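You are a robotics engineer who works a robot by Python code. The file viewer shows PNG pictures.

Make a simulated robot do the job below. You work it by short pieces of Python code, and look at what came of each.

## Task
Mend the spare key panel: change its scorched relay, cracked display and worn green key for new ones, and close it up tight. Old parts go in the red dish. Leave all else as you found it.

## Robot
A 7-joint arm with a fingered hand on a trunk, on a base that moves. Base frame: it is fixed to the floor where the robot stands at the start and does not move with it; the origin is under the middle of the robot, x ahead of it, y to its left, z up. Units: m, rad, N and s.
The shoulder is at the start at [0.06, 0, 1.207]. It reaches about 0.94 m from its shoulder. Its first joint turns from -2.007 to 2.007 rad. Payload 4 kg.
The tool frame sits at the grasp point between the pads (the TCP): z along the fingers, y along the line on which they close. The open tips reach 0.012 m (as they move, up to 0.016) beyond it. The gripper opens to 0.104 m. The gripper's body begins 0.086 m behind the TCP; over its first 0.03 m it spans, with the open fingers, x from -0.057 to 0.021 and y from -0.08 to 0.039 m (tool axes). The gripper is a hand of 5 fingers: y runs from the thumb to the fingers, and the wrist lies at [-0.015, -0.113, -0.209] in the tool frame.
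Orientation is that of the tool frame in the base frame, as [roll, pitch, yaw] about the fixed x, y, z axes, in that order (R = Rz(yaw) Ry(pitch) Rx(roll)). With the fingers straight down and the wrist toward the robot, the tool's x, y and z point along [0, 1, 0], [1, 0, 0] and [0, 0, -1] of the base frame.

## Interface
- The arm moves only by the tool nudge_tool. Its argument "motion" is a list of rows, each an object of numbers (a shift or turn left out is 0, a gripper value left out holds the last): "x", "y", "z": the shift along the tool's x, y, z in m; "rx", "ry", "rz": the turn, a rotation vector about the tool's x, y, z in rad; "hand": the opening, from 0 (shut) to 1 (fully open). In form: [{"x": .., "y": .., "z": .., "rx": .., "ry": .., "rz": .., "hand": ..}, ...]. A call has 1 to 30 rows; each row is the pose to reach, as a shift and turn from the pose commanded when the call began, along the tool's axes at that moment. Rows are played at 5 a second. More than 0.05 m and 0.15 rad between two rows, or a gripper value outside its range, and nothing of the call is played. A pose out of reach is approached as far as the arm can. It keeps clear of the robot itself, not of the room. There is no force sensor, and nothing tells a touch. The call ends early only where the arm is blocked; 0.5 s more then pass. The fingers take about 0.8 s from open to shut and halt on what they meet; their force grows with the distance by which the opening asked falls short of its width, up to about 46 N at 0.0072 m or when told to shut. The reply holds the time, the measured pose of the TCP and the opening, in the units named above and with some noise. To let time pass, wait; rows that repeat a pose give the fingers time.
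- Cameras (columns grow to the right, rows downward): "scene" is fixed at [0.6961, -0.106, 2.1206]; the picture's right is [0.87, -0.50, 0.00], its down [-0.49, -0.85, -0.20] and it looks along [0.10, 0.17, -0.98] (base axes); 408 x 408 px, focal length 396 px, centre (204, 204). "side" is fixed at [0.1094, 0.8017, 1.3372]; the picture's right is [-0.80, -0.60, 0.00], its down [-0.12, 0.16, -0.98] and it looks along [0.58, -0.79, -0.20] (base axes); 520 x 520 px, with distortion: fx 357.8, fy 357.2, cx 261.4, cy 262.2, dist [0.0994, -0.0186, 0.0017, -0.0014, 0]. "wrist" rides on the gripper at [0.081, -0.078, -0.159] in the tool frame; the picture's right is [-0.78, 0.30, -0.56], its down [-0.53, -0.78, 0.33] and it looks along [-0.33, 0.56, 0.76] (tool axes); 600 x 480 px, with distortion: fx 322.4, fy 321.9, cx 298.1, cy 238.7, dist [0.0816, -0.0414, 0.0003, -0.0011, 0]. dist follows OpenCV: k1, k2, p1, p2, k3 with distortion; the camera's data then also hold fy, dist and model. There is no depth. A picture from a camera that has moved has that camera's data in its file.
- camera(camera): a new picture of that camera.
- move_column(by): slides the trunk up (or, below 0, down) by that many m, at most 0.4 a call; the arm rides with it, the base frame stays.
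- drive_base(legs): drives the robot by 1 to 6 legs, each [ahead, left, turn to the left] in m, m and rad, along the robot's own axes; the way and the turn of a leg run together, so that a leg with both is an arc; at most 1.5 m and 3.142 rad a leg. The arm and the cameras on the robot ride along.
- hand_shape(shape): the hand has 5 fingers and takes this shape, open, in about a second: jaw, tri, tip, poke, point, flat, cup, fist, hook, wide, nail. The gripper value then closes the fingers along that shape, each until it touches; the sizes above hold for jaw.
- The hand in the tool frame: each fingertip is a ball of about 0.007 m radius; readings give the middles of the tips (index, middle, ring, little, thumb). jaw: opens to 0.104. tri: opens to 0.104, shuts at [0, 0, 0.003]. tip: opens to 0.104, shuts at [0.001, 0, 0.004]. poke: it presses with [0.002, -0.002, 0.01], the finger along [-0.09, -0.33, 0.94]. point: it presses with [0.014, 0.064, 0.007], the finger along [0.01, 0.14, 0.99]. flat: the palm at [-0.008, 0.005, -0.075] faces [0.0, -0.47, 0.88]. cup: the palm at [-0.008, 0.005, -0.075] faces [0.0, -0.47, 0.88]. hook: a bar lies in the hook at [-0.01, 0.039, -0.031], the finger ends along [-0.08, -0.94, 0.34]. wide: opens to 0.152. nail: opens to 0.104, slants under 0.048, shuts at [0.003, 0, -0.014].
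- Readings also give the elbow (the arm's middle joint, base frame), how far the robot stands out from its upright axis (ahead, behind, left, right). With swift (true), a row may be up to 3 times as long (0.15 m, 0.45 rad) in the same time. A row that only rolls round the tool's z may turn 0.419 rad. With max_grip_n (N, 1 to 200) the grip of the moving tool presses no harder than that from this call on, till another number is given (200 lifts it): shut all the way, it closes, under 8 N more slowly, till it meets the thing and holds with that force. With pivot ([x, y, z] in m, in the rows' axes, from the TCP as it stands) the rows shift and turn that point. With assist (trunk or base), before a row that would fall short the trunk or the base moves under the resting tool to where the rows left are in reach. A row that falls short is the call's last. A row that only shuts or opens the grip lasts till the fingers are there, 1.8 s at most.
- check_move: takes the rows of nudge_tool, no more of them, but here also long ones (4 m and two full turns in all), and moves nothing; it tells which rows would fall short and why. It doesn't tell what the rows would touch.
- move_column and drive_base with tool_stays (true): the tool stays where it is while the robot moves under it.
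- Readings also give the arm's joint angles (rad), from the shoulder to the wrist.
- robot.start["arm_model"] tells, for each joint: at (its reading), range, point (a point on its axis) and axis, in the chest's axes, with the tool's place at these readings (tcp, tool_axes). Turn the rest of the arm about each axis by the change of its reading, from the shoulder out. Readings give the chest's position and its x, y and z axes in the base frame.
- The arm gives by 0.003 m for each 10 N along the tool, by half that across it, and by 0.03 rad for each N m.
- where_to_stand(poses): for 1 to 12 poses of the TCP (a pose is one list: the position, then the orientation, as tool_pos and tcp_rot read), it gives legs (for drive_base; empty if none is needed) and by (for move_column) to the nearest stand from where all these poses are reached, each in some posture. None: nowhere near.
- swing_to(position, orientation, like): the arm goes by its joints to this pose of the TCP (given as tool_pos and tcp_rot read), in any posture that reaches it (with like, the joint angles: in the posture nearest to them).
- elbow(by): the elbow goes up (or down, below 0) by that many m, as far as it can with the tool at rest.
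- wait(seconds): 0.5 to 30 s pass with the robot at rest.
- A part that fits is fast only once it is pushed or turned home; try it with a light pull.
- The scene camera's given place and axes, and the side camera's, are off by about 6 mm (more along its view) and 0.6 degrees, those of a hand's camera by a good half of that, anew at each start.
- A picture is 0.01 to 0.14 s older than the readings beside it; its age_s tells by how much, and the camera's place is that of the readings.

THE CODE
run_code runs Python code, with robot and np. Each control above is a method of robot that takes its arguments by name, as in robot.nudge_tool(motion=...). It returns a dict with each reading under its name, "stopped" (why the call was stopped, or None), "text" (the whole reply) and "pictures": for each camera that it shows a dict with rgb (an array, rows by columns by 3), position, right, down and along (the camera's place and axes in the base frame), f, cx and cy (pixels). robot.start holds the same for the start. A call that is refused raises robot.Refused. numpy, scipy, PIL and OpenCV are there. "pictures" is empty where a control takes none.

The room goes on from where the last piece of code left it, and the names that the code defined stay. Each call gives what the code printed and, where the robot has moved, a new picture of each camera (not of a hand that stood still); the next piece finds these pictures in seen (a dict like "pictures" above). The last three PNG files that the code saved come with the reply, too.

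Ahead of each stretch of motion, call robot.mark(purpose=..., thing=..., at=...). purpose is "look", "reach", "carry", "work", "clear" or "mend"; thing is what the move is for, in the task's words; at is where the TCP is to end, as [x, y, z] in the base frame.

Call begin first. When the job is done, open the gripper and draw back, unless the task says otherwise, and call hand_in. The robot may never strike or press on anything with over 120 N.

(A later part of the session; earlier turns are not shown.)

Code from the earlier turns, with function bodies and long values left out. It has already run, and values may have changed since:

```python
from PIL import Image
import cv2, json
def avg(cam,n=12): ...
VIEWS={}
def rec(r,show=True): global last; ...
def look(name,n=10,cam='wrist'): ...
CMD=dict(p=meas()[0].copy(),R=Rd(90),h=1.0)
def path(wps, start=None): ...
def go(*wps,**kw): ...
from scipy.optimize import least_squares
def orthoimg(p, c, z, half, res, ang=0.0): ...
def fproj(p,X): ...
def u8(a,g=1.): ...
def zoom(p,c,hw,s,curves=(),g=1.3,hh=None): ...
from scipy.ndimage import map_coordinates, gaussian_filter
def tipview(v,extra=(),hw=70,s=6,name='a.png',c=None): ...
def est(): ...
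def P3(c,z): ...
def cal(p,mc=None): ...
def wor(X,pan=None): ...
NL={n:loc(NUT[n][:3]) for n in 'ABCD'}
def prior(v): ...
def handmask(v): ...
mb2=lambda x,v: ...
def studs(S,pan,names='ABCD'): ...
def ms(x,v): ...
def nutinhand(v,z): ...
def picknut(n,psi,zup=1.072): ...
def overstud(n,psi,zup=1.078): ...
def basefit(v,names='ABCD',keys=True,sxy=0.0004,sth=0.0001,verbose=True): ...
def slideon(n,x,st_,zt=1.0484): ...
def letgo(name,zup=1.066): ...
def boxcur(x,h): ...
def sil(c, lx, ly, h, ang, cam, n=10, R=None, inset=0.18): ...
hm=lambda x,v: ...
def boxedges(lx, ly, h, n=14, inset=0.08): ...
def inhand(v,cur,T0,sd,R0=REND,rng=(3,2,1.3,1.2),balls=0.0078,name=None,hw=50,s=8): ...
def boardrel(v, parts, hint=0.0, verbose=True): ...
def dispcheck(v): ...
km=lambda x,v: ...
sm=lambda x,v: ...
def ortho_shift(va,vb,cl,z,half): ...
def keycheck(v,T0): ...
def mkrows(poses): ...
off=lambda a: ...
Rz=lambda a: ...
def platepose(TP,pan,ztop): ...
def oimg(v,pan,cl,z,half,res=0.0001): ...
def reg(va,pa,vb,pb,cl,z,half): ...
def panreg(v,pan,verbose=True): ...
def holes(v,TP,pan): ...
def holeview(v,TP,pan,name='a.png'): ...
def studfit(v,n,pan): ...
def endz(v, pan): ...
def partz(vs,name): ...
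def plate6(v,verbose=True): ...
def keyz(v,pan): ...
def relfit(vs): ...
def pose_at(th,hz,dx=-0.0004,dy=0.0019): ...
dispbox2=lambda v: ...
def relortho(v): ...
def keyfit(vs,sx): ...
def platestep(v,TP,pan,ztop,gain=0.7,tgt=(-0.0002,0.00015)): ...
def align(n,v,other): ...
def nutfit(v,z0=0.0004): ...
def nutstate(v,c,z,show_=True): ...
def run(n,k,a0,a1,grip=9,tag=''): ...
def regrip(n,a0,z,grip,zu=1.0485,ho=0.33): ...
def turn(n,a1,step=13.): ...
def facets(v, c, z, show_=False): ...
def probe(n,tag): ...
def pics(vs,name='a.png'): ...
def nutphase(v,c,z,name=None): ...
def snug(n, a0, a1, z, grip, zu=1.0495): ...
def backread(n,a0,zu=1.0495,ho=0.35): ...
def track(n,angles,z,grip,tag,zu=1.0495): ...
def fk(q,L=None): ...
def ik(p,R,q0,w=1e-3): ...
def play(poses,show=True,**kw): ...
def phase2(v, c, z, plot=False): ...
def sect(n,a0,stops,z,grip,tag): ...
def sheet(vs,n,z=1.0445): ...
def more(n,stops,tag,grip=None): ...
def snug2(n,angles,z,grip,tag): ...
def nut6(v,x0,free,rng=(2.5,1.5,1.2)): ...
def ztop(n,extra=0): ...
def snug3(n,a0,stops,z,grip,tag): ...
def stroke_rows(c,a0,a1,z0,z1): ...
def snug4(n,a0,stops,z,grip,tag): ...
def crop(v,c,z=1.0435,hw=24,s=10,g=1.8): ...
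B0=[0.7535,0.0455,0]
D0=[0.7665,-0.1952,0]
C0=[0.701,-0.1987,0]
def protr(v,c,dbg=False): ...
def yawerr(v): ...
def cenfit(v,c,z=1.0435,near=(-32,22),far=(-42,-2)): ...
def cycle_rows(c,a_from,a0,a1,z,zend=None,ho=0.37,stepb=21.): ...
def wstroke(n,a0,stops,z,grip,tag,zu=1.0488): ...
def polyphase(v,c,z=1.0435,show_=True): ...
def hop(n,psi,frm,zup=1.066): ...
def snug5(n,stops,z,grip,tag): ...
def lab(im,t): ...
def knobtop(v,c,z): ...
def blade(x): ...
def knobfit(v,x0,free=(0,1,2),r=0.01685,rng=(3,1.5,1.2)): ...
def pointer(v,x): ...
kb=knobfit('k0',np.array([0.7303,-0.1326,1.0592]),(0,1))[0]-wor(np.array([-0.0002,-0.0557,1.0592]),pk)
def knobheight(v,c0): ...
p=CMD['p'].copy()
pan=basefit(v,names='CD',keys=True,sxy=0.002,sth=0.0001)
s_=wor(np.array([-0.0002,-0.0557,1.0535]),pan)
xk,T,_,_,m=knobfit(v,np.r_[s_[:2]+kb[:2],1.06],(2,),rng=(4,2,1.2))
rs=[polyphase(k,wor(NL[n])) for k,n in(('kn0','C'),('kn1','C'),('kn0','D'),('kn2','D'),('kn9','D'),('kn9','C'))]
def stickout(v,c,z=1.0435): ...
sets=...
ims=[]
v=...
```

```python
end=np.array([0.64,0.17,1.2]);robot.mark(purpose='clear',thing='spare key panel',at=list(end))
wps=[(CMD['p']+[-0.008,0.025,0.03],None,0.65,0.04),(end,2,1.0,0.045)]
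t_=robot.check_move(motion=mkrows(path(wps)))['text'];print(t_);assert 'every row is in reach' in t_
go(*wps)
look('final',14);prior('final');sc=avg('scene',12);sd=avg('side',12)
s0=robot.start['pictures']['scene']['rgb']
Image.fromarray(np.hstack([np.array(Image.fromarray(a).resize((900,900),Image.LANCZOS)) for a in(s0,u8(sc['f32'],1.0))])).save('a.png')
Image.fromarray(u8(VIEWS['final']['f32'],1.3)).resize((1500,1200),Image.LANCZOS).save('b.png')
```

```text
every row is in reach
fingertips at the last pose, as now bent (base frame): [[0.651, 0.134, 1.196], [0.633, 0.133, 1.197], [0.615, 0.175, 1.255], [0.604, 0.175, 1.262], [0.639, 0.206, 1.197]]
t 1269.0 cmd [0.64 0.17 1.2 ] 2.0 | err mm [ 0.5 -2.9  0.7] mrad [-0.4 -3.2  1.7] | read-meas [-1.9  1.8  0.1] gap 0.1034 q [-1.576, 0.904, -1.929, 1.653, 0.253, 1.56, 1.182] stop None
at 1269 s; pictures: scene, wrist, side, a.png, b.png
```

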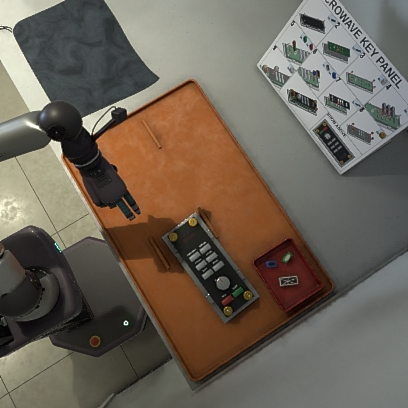

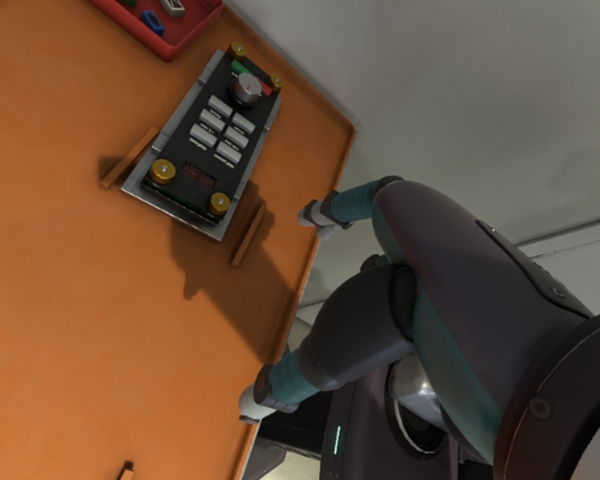

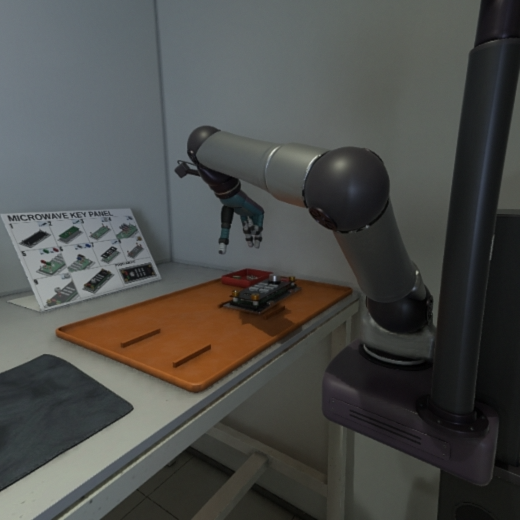

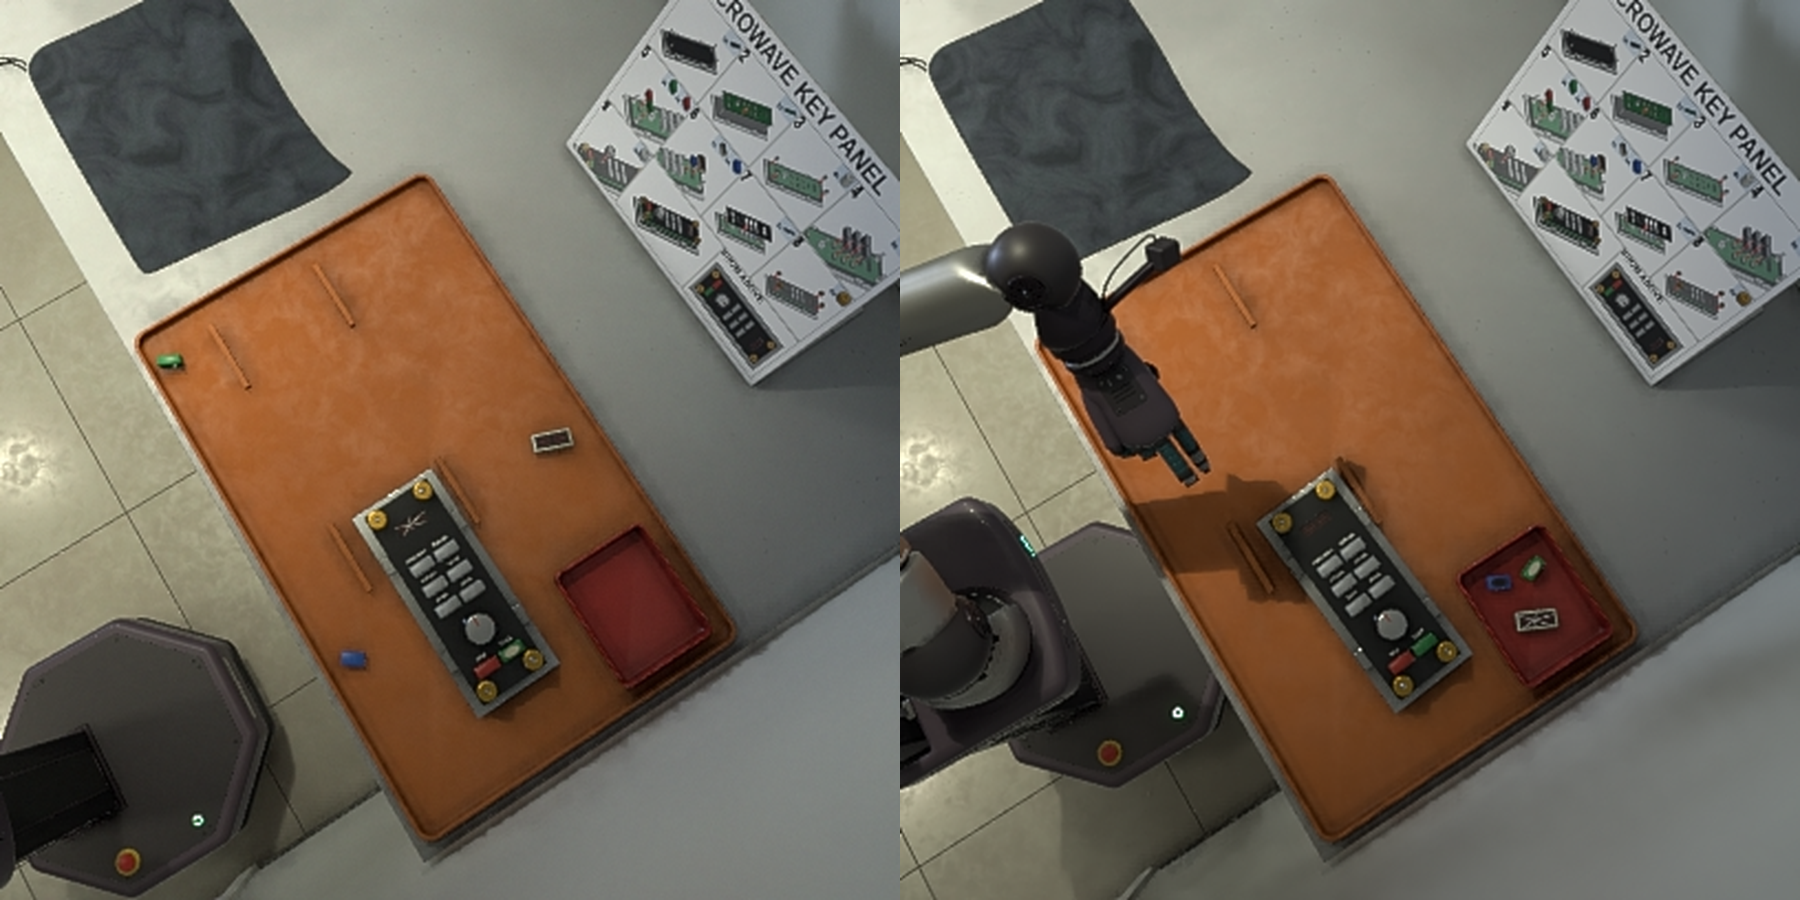

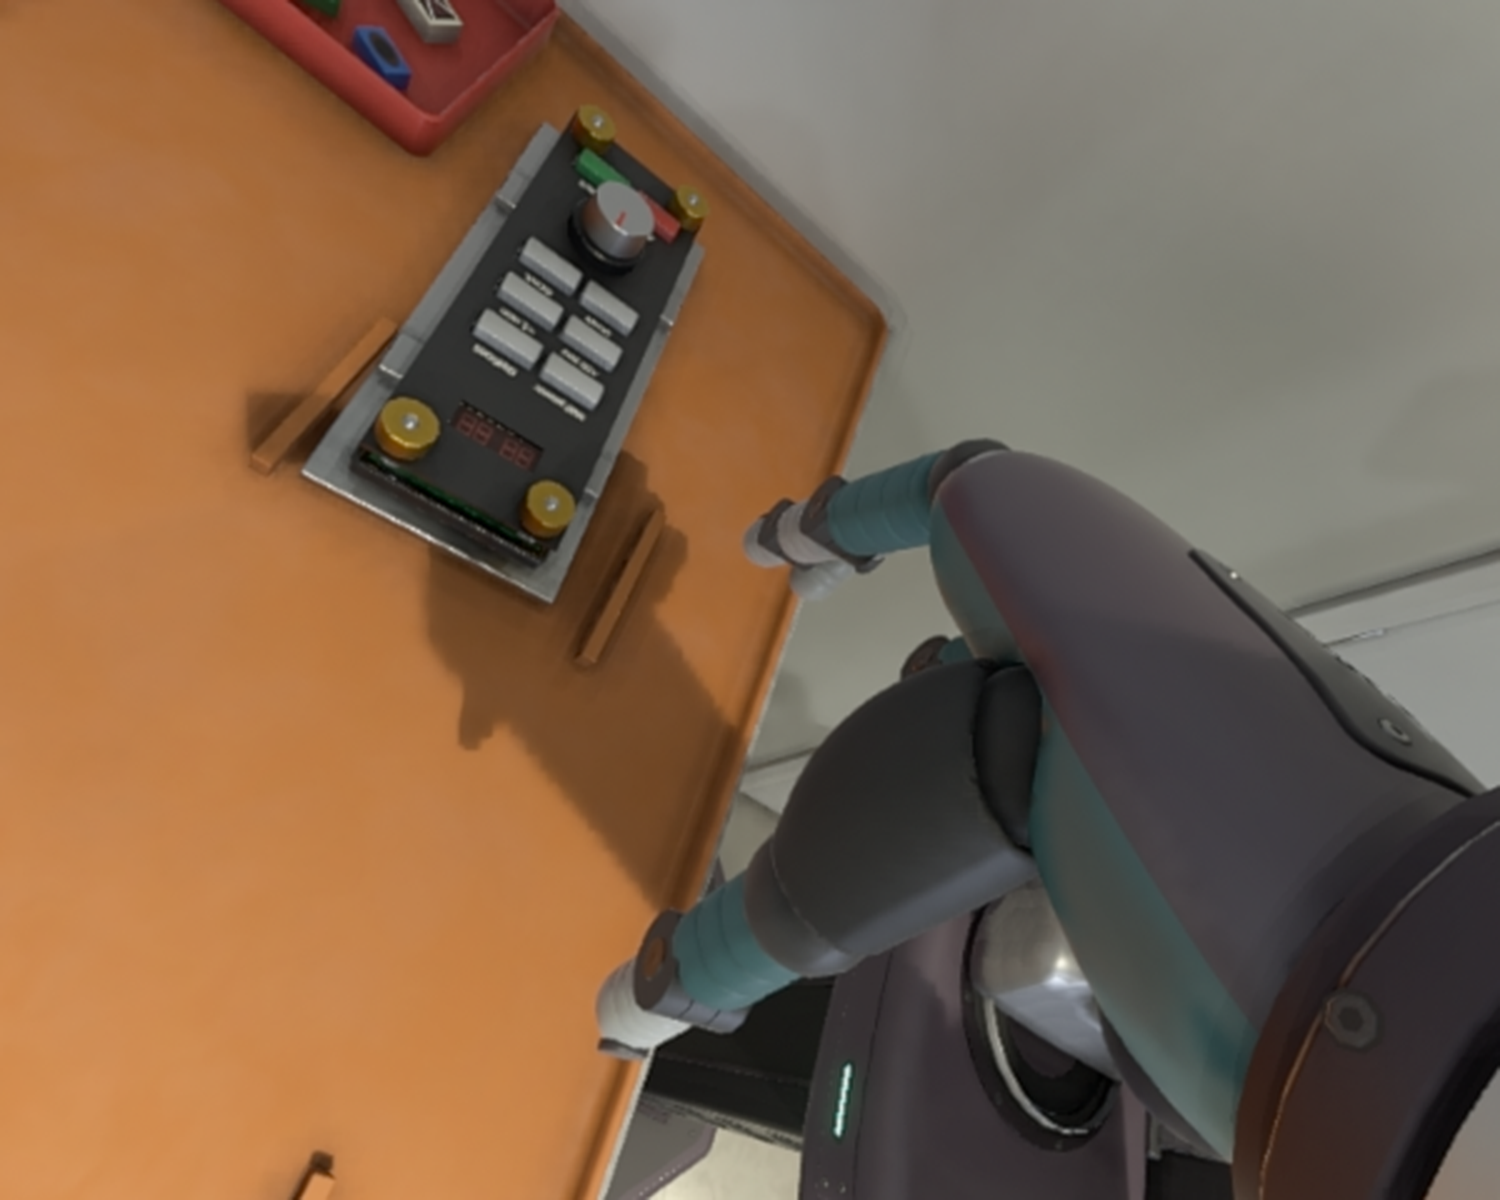

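```python
pan=basefit('final',names='ABCD',keys=True,sxy=0.003,sth=0.0003);print(pan,'shift mm',np.linalg.norm(pan[:2]-[0.7272,-0.0767])*1e3,'turn',pan[2]-3.1)
ims=[]
for v,c_ in [('final',wor(NL['A'],pan)),('final',wor(NL['B'],pan)),('b0',B0),('c0',C0)]:
    r_=stickout(v,c_);print(v,r_[:3],polyphase(v,c_)[:2]);ims.append(r_[3])
Image.fromarray(np.vstack([np.hstack(ims[:2]),np.hstack(ims[2:])])).save('a.png')
p_=cal(VIEWS['final']);Image.fromarray(zoom(p_,(200,140),105,6,[],1.6)).save('b.png')
```

```text
joint [738.11 -78.69   6.55] n [314] med 0.18
[ 0.7381 -0.0787  6.5513] shift mm 11.090201570600415 turn 3.45128315477398
final (np.float64(0.67), np.float64(3.87), np.float64(2.63)) (17.1, 0.05)
final (np.float64(0.66), np.float64(4.49), np.float64(3.64)) (19.6, 0.1)
b0 (np.float64(0.71), np.float64(4.1), np.float64(2.83)) (3.2, 0.16)
c0 (np.float64(0.7), np.float64(4.22), np.float64(3.04)) (2.8, 0.19)
at 1269 s; pictures: a.png, b.png
```

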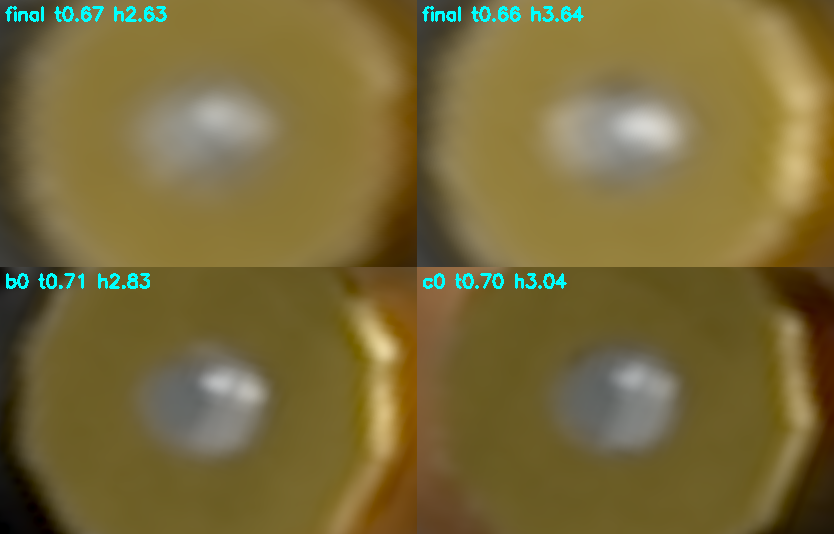

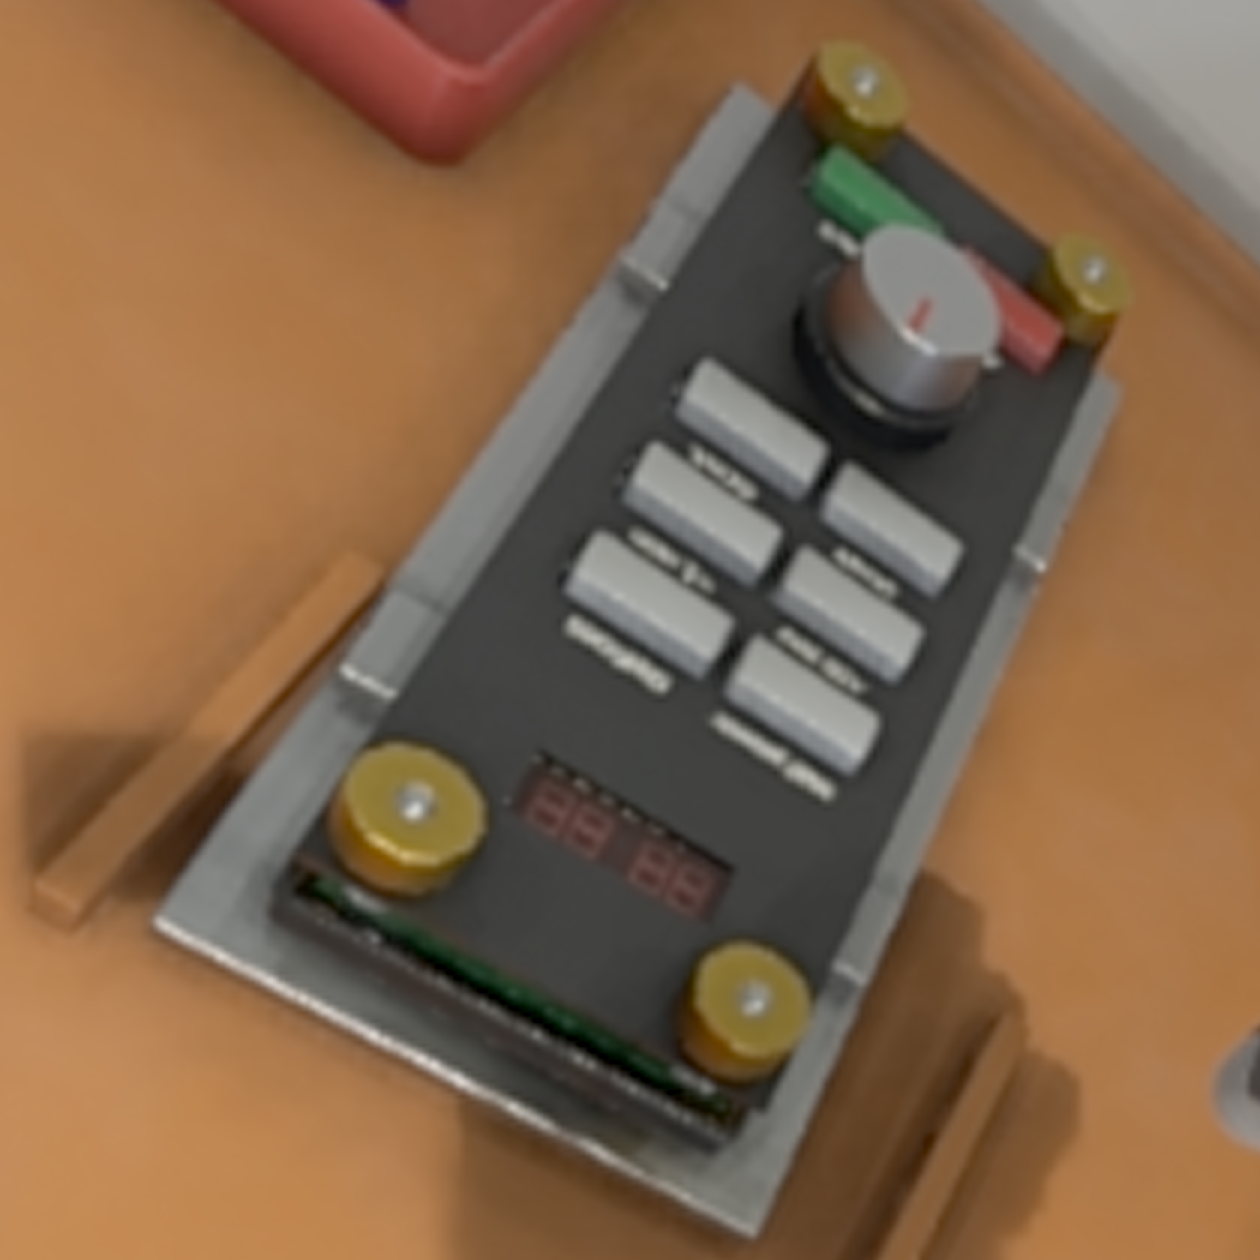

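Request:
hand_in()

```text
Handed in.
```

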